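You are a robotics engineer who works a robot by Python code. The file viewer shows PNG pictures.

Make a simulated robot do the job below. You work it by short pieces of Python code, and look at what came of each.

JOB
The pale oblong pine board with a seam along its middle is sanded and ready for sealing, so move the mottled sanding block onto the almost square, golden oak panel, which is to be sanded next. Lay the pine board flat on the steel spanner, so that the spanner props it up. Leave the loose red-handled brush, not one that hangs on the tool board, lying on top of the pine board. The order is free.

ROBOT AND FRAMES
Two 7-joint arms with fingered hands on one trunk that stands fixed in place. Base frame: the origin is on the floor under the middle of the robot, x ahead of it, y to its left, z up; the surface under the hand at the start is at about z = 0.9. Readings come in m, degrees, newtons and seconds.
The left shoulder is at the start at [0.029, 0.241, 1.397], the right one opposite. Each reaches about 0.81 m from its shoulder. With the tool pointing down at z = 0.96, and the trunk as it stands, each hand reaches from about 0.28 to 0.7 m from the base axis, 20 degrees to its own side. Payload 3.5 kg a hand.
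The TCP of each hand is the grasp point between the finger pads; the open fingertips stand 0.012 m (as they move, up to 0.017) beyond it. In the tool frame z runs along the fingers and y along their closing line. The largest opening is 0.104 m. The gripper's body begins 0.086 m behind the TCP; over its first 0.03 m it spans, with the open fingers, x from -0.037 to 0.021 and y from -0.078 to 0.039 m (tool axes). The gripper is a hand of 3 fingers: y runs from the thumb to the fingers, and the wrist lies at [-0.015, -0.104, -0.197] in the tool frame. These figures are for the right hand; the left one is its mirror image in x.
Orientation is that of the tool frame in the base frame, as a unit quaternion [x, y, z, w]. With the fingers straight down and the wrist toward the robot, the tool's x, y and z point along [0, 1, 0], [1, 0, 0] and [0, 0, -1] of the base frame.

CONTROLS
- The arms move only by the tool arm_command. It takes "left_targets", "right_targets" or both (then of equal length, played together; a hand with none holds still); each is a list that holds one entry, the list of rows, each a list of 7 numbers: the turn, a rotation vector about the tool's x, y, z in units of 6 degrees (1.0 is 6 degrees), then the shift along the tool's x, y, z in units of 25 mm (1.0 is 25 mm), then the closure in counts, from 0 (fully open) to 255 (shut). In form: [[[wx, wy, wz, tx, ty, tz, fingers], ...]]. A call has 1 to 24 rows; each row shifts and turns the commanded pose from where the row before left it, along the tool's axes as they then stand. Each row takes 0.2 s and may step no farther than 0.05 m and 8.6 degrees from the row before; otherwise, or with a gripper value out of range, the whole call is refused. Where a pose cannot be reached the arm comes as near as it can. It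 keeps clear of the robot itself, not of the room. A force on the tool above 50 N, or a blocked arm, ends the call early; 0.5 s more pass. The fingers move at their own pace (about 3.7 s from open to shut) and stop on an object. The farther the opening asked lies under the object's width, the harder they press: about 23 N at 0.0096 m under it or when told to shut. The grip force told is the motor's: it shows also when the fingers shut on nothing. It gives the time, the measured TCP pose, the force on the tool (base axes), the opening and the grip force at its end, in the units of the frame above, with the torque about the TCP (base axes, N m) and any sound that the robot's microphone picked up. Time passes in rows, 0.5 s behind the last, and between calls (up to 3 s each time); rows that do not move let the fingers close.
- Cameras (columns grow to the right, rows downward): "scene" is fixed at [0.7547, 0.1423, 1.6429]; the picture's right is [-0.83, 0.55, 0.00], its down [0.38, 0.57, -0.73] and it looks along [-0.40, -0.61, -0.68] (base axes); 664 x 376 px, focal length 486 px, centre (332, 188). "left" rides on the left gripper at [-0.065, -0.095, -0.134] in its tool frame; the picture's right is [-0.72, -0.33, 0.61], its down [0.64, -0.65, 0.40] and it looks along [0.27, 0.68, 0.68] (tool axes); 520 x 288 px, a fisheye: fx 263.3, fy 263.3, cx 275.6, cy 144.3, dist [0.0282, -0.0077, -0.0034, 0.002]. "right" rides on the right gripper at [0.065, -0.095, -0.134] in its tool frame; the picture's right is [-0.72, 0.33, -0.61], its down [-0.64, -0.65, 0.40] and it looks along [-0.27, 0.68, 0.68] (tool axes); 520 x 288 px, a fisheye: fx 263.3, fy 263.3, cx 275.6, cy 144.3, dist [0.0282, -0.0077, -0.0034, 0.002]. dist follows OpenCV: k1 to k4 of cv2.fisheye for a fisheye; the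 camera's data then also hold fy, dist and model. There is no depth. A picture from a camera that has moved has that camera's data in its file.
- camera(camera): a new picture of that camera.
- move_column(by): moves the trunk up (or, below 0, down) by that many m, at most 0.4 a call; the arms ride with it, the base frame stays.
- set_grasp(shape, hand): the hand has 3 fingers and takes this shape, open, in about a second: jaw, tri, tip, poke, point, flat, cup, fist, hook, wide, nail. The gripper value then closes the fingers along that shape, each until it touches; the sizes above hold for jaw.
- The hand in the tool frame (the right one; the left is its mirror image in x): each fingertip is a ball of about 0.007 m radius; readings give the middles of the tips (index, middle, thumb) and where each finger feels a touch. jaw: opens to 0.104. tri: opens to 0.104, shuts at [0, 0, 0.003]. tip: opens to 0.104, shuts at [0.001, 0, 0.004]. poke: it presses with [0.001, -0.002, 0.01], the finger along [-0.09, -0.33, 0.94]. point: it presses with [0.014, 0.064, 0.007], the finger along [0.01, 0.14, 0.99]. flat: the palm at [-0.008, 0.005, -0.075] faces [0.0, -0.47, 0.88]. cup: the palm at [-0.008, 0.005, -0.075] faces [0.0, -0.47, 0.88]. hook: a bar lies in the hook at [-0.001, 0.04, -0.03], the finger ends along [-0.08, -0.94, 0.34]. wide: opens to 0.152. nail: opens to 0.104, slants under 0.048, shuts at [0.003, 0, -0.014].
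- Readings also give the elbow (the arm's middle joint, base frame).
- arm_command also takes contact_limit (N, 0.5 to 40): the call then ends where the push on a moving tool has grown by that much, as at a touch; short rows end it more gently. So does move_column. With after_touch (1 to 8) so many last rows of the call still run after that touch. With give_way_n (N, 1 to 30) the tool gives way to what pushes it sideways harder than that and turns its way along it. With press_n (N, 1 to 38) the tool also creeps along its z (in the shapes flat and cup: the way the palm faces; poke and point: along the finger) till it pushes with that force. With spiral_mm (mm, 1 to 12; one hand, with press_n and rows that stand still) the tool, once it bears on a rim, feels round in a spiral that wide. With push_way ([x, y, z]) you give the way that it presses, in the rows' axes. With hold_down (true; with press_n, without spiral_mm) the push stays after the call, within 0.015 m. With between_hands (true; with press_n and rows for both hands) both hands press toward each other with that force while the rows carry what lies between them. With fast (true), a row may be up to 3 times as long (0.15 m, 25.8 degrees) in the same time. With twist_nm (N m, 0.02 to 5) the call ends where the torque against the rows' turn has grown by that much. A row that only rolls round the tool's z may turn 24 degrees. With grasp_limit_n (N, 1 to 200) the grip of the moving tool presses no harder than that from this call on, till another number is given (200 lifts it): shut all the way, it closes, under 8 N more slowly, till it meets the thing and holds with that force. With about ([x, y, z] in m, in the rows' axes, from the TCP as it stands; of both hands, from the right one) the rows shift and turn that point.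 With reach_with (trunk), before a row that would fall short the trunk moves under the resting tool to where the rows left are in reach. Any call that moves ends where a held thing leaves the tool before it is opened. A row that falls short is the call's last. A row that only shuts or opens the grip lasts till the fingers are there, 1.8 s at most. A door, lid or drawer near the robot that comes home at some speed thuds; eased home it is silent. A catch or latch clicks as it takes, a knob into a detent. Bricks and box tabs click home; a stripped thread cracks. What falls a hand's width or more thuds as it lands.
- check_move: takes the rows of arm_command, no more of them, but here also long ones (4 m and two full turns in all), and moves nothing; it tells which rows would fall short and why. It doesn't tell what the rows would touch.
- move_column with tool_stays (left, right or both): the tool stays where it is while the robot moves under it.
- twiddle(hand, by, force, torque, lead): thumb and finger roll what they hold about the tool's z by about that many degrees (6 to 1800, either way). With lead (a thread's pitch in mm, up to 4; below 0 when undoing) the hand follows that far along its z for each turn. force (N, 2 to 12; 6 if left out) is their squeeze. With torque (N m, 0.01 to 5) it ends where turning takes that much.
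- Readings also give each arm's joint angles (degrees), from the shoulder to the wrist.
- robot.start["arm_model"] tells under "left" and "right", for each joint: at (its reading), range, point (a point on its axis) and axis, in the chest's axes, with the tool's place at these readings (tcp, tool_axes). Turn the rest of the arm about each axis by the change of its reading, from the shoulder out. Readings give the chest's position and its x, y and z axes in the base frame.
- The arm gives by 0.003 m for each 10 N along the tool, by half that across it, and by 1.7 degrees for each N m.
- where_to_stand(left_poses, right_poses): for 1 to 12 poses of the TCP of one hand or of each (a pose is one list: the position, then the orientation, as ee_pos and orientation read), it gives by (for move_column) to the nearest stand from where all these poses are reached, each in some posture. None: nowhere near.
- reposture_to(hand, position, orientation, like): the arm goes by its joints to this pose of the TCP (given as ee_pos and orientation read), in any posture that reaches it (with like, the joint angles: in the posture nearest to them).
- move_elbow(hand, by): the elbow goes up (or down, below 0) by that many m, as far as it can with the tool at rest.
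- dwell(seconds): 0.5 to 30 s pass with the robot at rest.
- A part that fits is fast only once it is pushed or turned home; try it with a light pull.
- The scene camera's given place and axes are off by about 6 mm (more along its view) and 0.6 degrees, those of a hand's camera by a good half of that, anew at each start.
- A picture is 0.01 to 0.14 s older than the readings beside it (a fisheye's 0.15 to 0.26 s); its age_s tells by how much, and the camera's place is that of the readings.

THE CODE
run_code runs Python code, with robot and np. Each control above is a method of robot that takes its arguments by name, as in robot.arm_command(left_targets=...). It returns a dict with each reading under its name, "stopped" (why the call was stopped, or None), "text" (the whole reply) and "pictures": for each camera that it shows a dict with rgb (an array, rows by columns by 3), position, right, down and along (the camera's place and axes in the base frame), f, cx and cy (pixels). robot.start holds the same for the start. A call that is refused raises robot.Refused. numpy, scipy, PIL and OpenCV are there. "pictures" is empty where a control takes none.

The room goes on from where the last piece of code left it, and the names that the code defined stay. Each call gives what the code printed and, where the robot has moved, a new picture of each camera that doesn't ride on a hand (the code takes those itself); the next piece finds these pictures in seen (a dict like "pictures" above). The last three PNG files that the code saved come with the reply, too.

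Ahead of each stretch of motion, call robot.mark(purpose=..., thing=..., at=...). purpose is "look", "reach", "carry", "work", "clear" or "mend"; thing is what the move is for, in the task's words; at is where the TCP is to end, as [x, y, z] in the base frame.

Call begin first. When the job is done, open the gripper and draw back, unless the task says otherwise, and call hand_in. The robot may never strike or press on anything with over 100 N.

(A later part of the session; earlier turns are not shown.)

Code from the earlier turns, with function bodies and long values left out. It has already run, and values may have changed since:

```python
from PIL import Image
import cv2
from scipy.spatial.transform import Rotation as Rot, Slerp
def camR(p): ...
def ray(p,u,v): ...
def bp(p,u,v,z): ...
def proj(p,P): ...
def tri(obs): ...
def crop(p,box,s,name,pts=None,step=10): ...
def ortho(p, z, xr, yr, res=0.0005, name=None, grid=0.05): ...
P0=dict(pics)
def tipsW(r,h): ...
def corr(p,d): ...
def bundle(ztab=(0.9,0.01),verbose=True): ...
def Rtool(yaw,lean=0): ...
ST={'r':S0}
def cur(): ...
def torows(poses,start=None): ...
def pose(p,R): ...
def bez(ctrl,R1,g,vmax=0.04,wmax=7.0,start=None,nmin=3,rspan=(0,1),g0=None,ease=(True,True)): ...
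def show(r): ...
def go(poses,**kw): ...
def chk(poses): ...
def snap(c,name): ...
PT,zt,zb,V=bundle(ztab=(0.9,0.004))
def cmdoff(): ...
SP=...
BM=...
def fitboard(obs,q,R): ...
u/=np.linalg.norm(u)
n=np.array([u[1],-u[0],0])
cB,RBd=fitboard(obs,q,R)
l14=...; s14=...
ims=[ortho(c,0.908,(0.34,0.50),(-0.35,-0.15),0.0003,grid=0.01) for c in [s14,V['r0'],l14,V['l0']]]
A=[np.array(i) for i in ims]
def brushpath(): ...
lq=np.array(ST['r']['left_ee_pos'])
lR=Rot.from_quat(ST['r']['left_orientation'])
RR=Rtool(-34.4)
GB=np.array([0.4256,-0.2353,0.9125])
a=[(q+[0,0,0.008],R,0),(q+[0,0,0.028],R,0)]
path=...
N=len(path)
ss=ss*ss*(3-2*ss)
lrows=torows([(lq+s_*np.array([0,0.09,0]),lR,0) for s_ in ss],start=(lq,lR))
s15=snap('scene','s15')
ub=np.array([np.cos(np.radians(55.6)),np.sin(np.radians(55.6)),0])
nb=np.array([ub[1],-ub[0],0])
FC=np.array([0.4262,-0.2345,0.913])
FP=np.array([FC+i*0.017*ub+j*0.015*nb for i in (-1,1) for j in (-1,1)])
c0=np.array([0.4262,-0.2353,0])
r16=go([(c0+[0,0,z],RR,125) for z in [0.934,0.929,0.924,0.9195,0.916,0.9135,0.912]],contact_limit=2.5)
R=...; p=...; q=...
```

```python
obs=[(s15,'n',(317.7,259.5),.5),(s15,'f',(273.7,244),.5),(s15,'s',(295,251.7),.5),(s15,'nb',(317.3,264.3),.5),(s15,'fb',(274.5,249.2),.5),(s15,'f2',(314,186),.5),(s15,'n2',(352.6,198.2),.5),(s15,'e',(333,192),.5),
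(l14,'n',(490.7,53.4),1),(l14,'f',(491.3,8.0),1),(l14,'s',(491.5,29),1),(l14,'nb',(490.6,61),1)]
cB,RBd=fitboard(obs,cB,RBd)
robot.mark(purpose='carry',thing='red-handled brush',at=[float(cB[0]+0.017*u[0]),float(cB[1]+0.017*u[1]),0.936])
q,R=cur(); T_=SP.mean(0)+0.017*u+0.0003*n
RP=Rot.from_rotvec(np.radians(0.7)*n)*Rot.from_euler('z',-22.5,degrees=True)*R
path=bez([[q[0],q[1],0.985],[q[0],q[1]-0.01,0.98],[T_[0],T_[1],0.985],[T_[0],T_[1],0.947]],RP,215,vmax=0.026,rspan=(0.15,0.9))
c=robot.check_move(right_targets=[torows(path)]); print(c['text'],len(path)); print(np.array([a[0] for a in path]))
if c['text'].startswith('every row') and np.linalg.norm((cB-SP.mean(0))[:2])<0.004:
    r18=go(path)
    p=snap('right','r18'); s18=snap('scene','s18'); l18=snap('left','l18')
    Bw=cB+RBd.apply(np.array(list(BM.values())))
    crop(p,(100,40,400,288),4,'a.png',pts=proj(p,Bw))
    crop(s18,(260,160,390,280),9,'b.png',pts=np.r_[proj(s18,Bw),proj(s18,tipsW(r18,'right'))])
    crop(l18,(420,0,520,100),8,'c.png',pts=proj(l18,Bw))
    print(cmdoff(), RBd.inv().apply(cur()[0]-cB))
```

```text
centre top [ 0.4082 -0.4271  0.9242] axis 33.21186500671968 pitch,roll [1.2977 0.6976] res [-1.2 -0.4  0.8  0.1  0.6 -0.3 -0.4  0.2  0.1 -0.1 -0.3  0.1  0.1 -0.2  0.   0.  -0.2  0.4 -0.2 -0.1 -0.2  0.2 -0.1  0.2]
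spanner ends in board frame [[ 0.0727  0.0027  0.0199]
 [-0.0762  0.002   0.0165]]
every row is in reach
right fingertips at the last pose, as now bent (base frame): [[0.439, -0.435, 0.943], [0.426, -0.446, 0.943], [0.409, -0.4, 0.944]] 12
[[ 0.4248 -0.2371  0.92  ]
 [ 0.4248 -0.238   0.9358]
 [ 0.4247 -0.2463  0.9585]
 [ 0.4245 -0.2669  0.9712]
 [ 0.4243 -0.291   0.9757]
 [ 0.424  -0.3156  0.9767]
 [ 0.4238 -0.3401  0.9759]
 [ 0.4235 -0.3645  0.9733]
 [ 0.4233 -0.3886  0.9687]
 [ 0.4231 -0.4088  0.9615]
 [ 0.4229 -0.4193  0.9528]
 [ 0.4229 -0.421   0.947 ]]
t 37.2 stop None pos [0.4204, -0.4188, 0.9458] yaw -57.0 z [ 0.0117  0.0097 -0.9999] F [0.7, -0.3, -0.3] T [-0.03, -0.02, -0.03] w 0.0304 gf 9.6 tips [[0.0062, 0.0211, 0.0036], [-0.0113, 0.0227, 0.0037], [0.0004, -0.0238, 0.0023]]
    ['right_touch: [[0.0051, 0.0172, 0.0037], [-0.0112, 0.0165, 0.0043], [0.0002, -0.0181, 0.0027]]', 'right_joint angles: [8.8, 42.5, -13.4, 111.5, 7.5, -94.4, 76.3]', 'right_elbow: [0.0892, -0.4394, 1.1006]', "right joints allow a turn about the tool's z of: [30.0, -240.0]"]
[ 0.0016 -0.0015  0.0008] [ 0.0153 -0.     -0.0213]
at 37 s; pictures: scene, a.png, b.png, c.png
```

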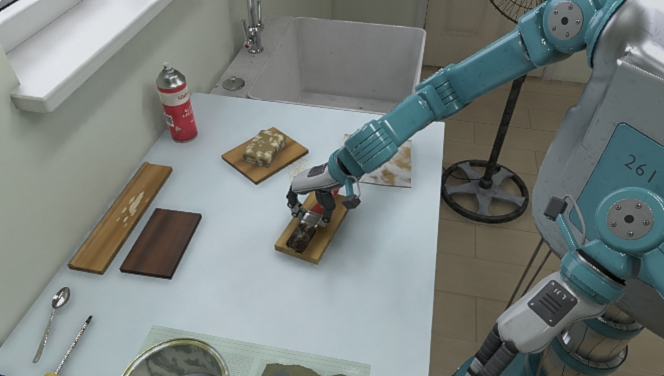

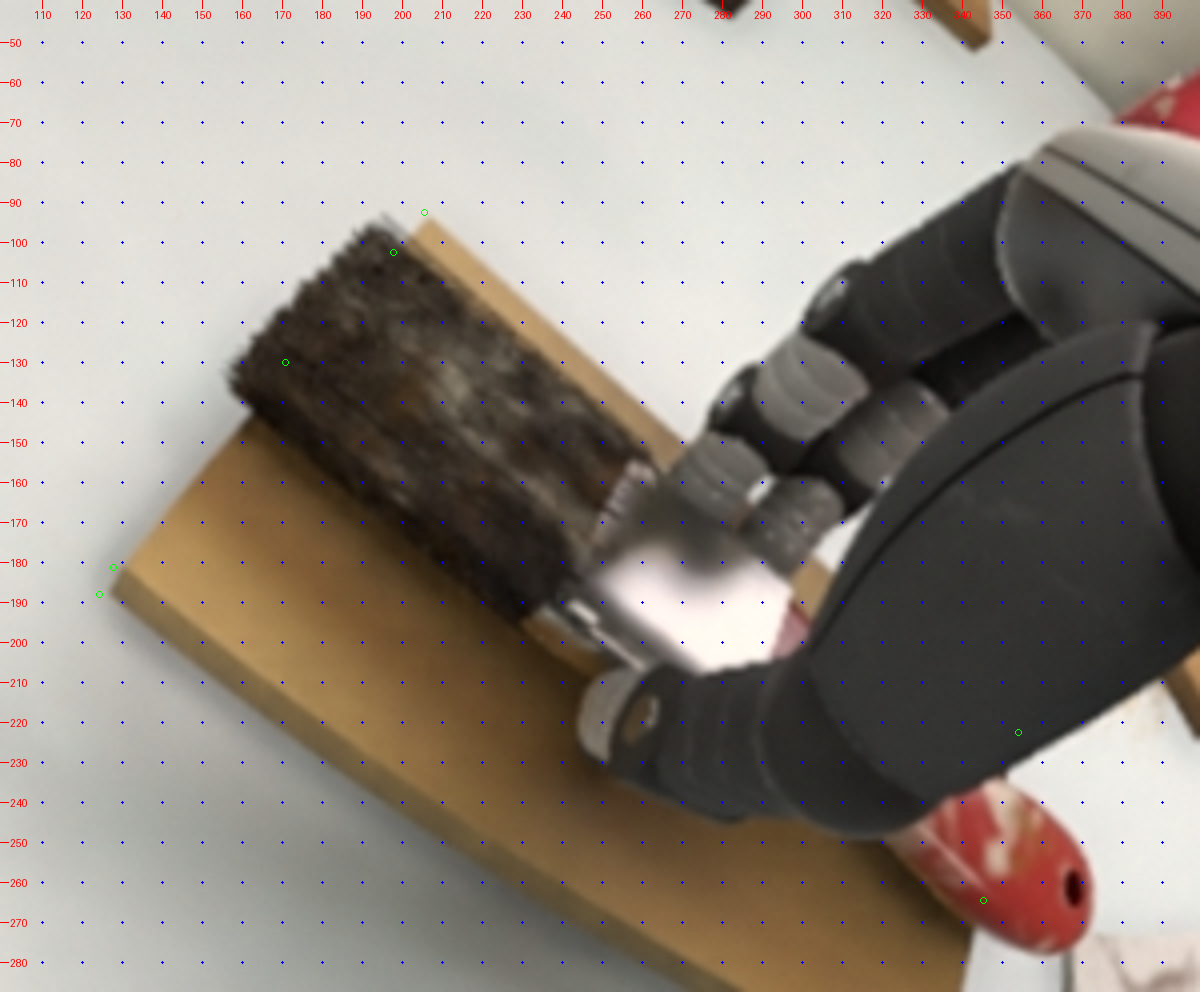

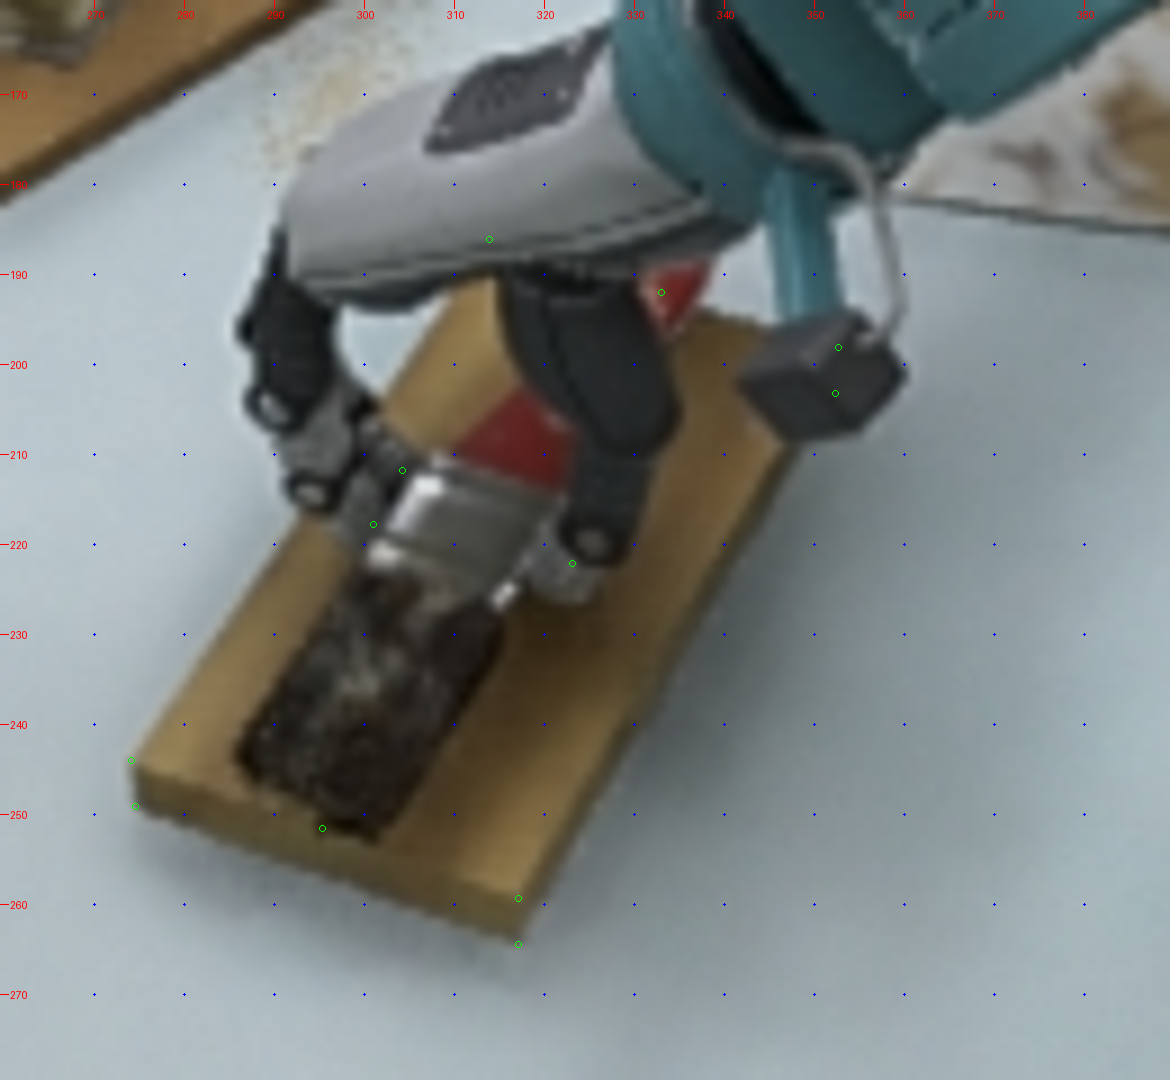

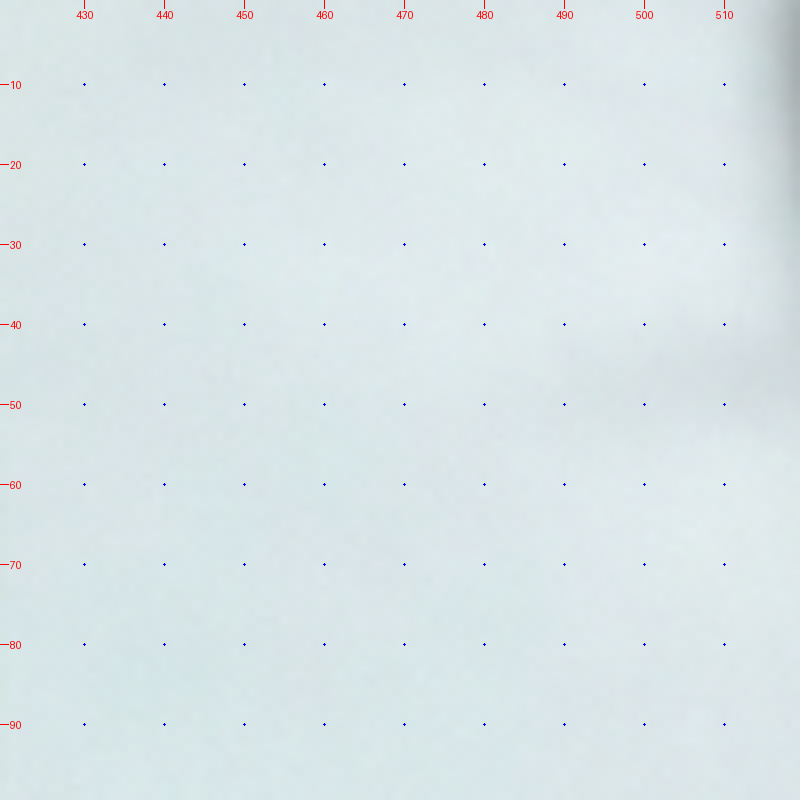

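```python
q,R=cur(); d=0.0008*n+0.002*u
robot.mark(purpose='carry',thing='red-handled brush',at=[float(q[0]+d[0]),float(q[1]+d[1]),0.936])
path=[(q+d-[0,0,z],R,215) for z in [0.003,0.0055,0.0072,0.0084,0.0094,0.0104,0.0114,0.0124]]
r19=go(path,contact_limit=1.5)
p=snap('right','r19'); s19=snap('scene','s19')
crop(p,(100,40,400,288),4,'a.png',pts=proj(p,Bw))
crop(s19,(260,160,390,280),9,'b.png',pts=np.r_[proj(s19,Bw)])
print(cmdoff(), RBd.inv().apply(cur()[0]-cB))
```

```text
t 39.6 stop stopped in row 8 (right hand): the force on the tool changed by as much as was asked; the commanded pose now lies on the row's line, as far along as the tool got pos [0.4242, -0.42, 0.9362] yaw -56.9 z [ 0.0117  0.0097 -0.9999] F [0.0, -0.8, 1.3] T [-0.03, 0.01, -0.01] w 0.0304 gf 10.2 tips [[0.0062, 0.0211, 0.0036], [-0.0113, 0.0227, 0.0037], [0.0004, -0.0238, 0.0023]]
    ['right_touch: [[0.006, 0.0176, 0.0039], [-0.0103, 0.0166, 0.0046], [0.0003, -0.0188, 0.003]]', 'right_joint angles: [9.1, 41.7, -14.2, 109.5, 6.6, -92.7, 76.4]', 'right_elbow: [0.0915, -0.4361, 1.1002]', "right joints allow a turn about the tool's z of: [160.0, -230.0]", "stopped in row 8 (right hand): the force on the tool changed by as much as was asked; the commanded pose now lies on the row's line, as far along as the tool got"]
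[-0.0002  0.0004 -0.0006] [ 0.0176  0.0029 -0.0116]
at 40 s; pictures: scene, a.png, b.png
```

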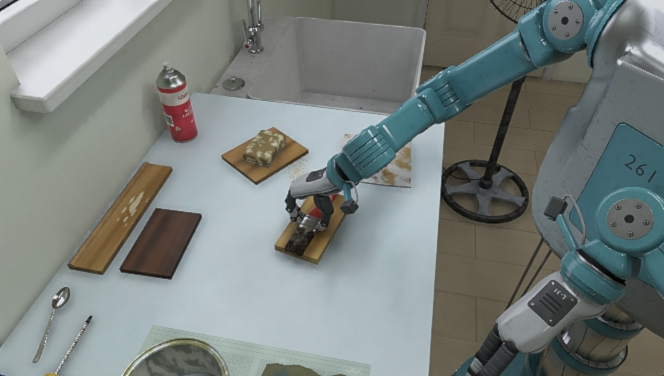

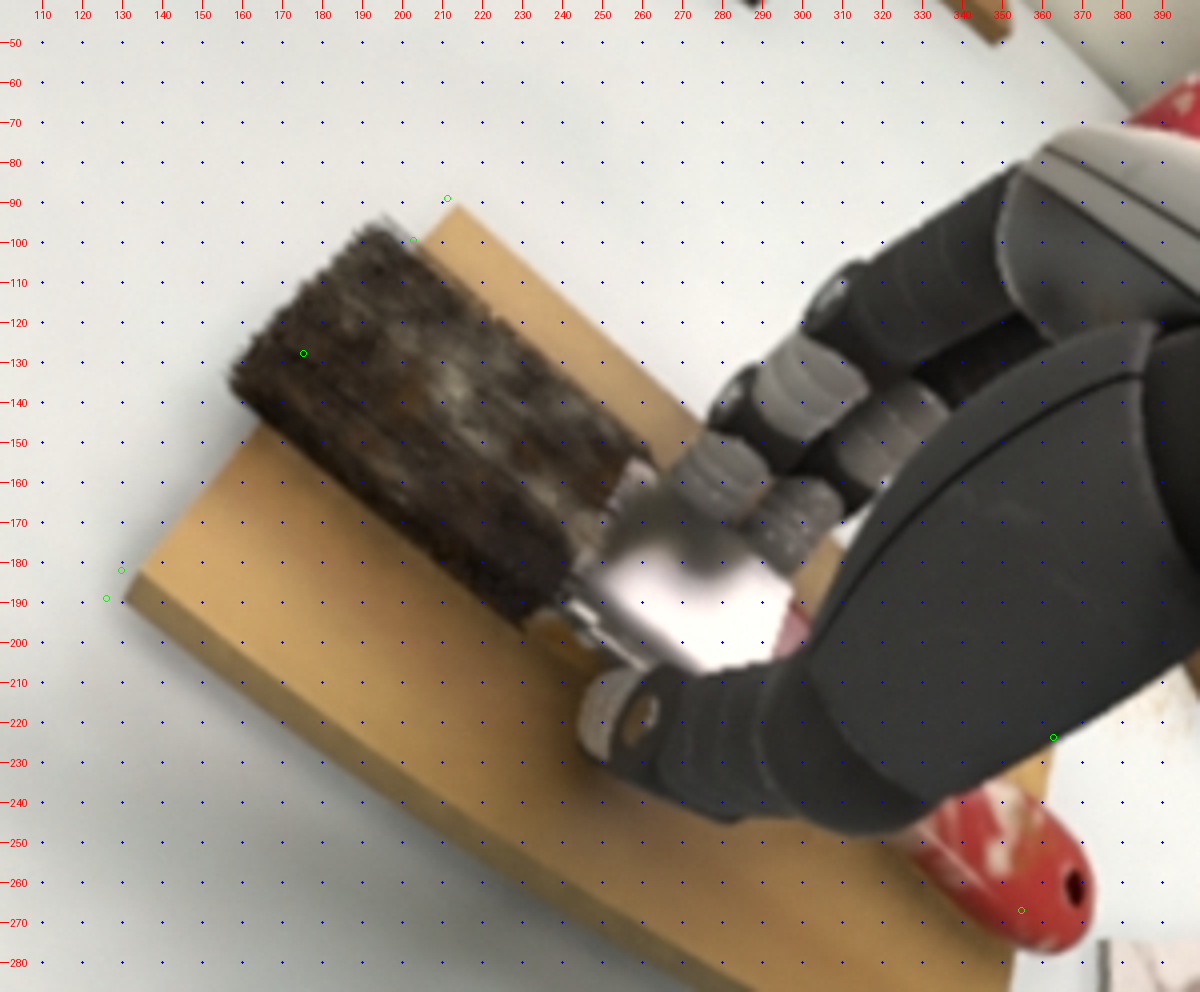

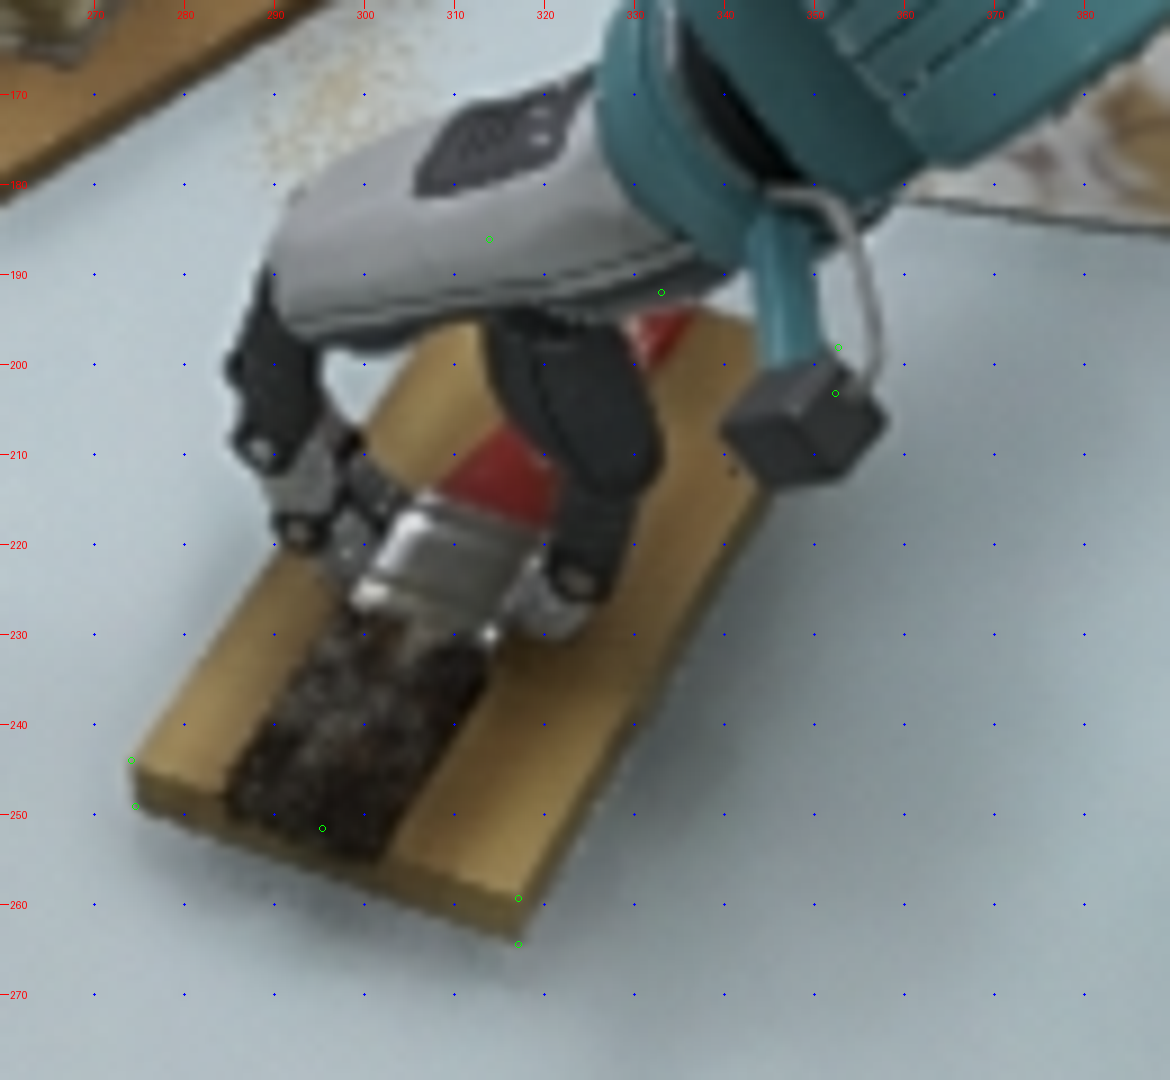

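```python
q,R=cur()
robot.mark(purpose='clear',thing='red-handled brush',at=[0.36,-0.385,1.07])
r20=go([(q,R,130)])
if r20['right_grip_width']>0.045:
    q,R=cur()
    a=[(q+[0,0,0.008],R,130),(q+[0,0,0.028],R,130)]
    path=a+bez([q+[0,0,0.09],[0.36,-0.385,1.07]],R,0,vmax=0.032,start=(a[-1][0],R),ease=(False,True))
    c=robot.check_move(right_targets=[torows(path)]); print(c['text'],len(path))
    if c['text'].startswith('every row'):
        r21=go(path)
        p=snap('right','r21'); s21=snap('scene','s21')
        crop(p,(0,0,520,288),3,'a.png',step=40,pts=proj(p,Bw))
        crop(s21,(210,110,390,280),7,'b.png',pts=np.r_[proj(s21,Bw)])
        d=np.abs(s21['rgb'].astype(int)-P0['scene']['rgb'].astype(int)).astype(np.uint8); Image.fromarray(d).resize((1328,752)).save('c.png')
```

```text
t 40.9 stop None pos [0.4242, -0.4201, 0.936] yaw -56.9 z [ 0.0117  0.0097 -0.9999] F [0.3, 0.7, 0.3] T [-0.01, -0.01, -0.02] w 0.0486 gf 0.0 tips [[0.0058, 0.0324, 0.0039], [-0.011, 0.0315, 0.0041], [0.0002, -0.0329, 0.0032]]
    ['right_mean force: [-0.06, 0.0, 0.41]', 'right_joint angles: [9.1, 41.7, -14.2, 109.5, 6.6, -92.7, 76.4]', 'right_elbow: [0.0915, -0.4361, 1.1002]', "right joints allow a turn about the tool's z of: [160.0, -230.0]"]
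every row is in reach
right fingertips at the last pose, as now bent (base frame): [[0.384, -0.409, 1.066], [0.369, -0.417, 1.066], [0.343, -0.357, 1.067]] 8
t 43.0 stop None pos [0.3578, -0.3845, 1.0703] yaw -56.9 z [ 0.0136  0.0103 -0.9999] F [0.0, 0.5, -0.4] T [0.01, -0.01, 0.01] w 0.0984 gf 0.0 tips [[0.0057, 0.056, 0.0037], [-0.0104, 0.059, 0.0041], [0.0001, -0.0599, 0.002]]
    ['right_joint angles: [17.6, 62.6, -18.6, 137.7, 31.0, -115.2, 94.9]', 'right_elbow: [0.102, -0.5033, 1.1915]', "right joints allow a turn about the tool's z of: [0.0, -20.0]"]
at 43 s; pictures: scene, a.png, b.png, c.png
```

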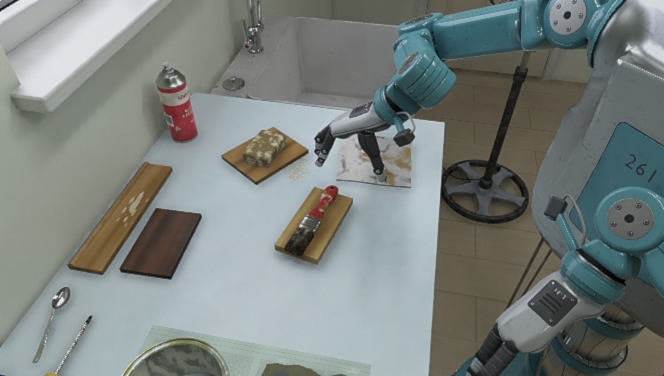

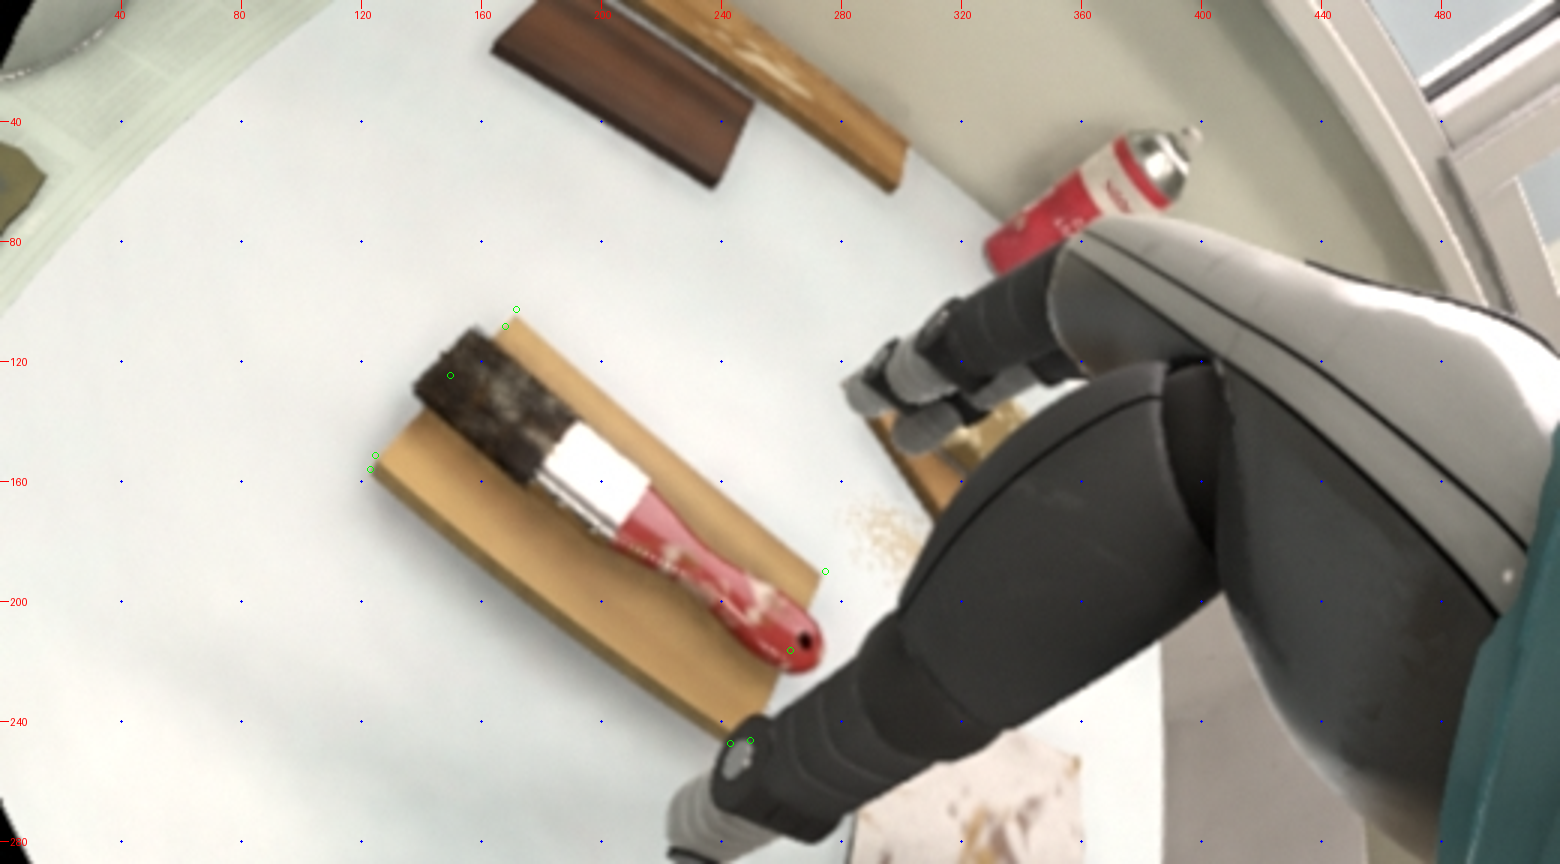

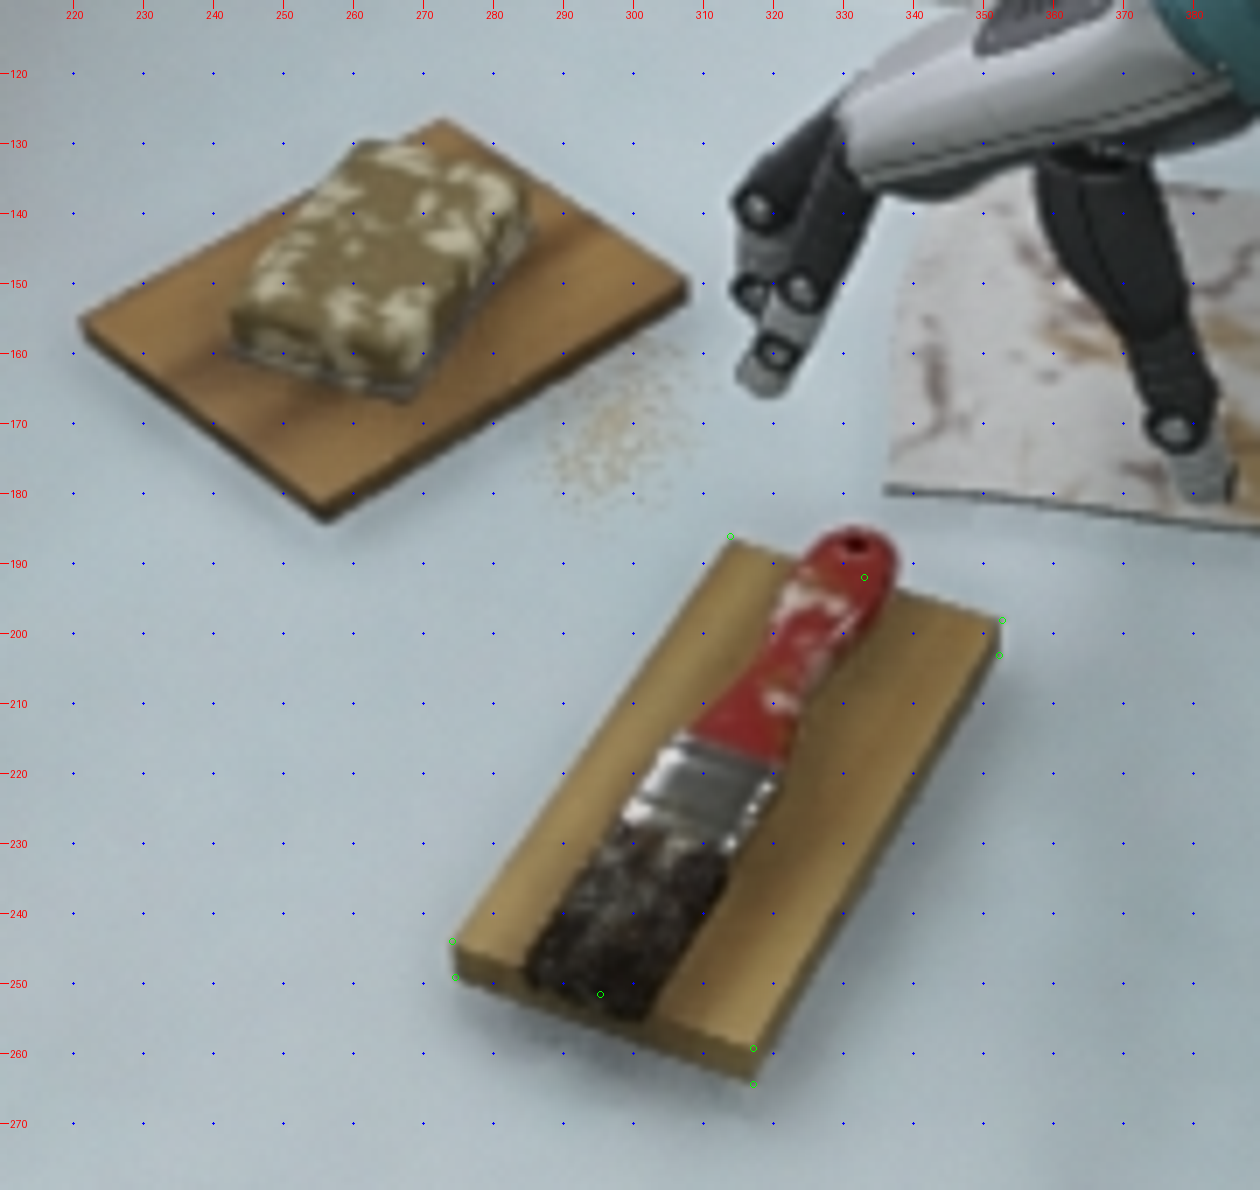

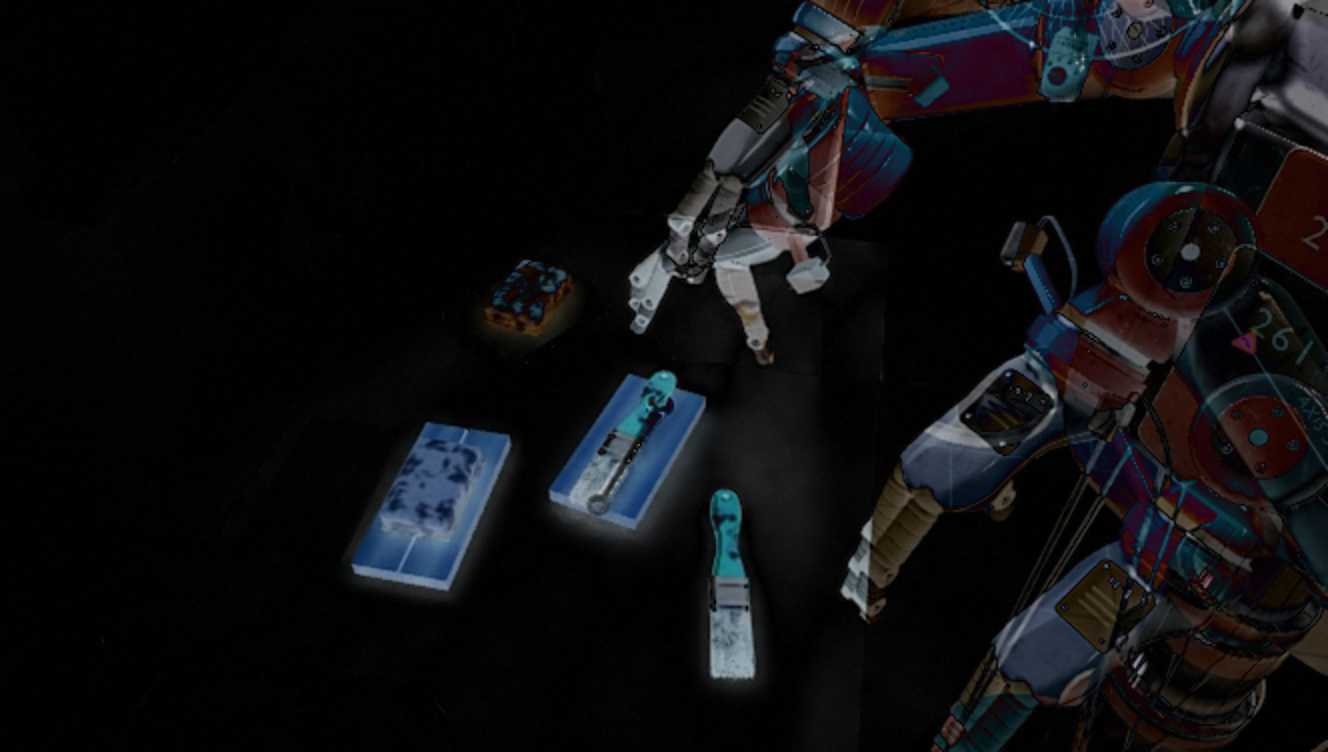

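```python
r22=robot.dwell(seconds=1.0); s22=snap('scene','s22')
print(r22['t'],r22['right_grip_width'],np.abs(cv2.GaussianBlur(s22['rgb'],(3,3),0).astype(int)-cv2.GaussianBlur(s21['rgb'],(3,3),0).astype(int))[182:275,265:360].max())
crop(s22,(210,110,390,280),5,'b.png',pts=proj(s22,Bw))
```

```text
44.0 0.0984 4
at 44 s; pictures: scene, b.png
```

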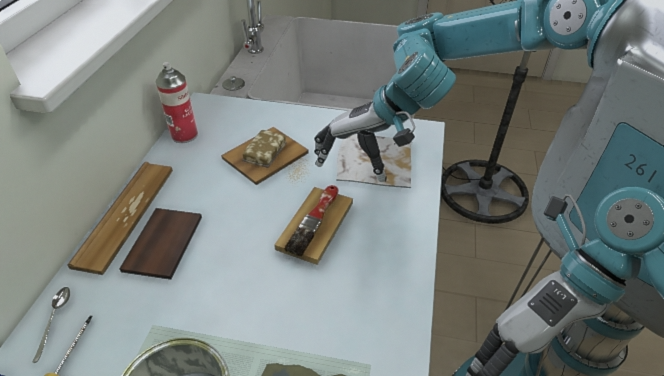

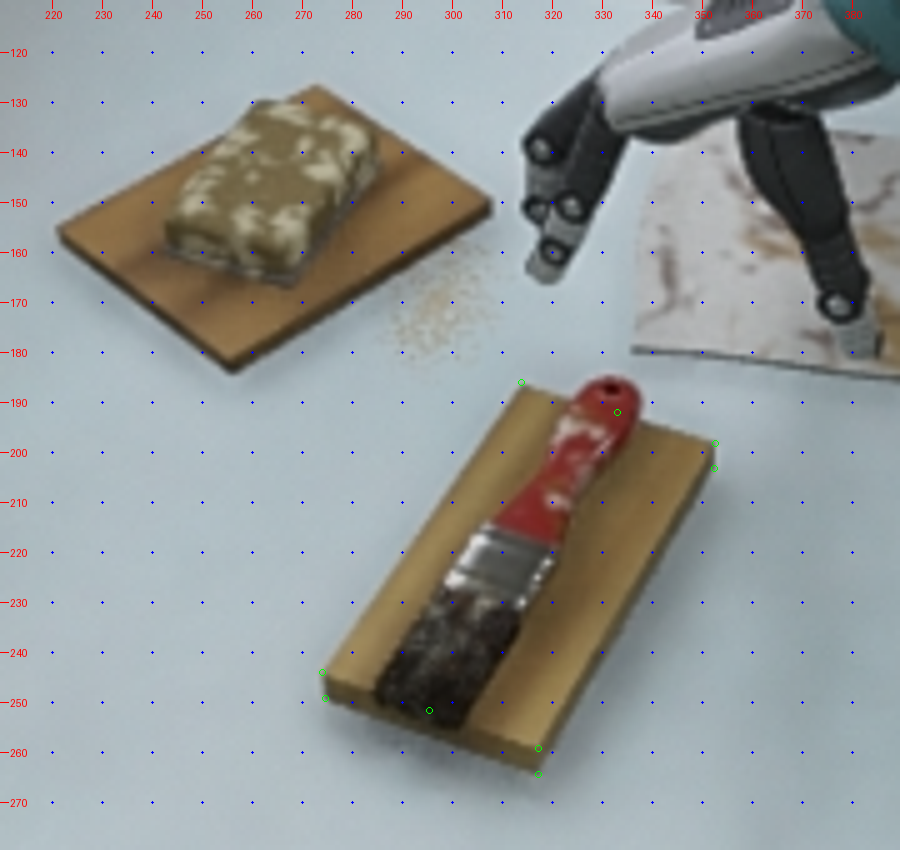

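Request:
hand_in()

```text
Handed in.
```

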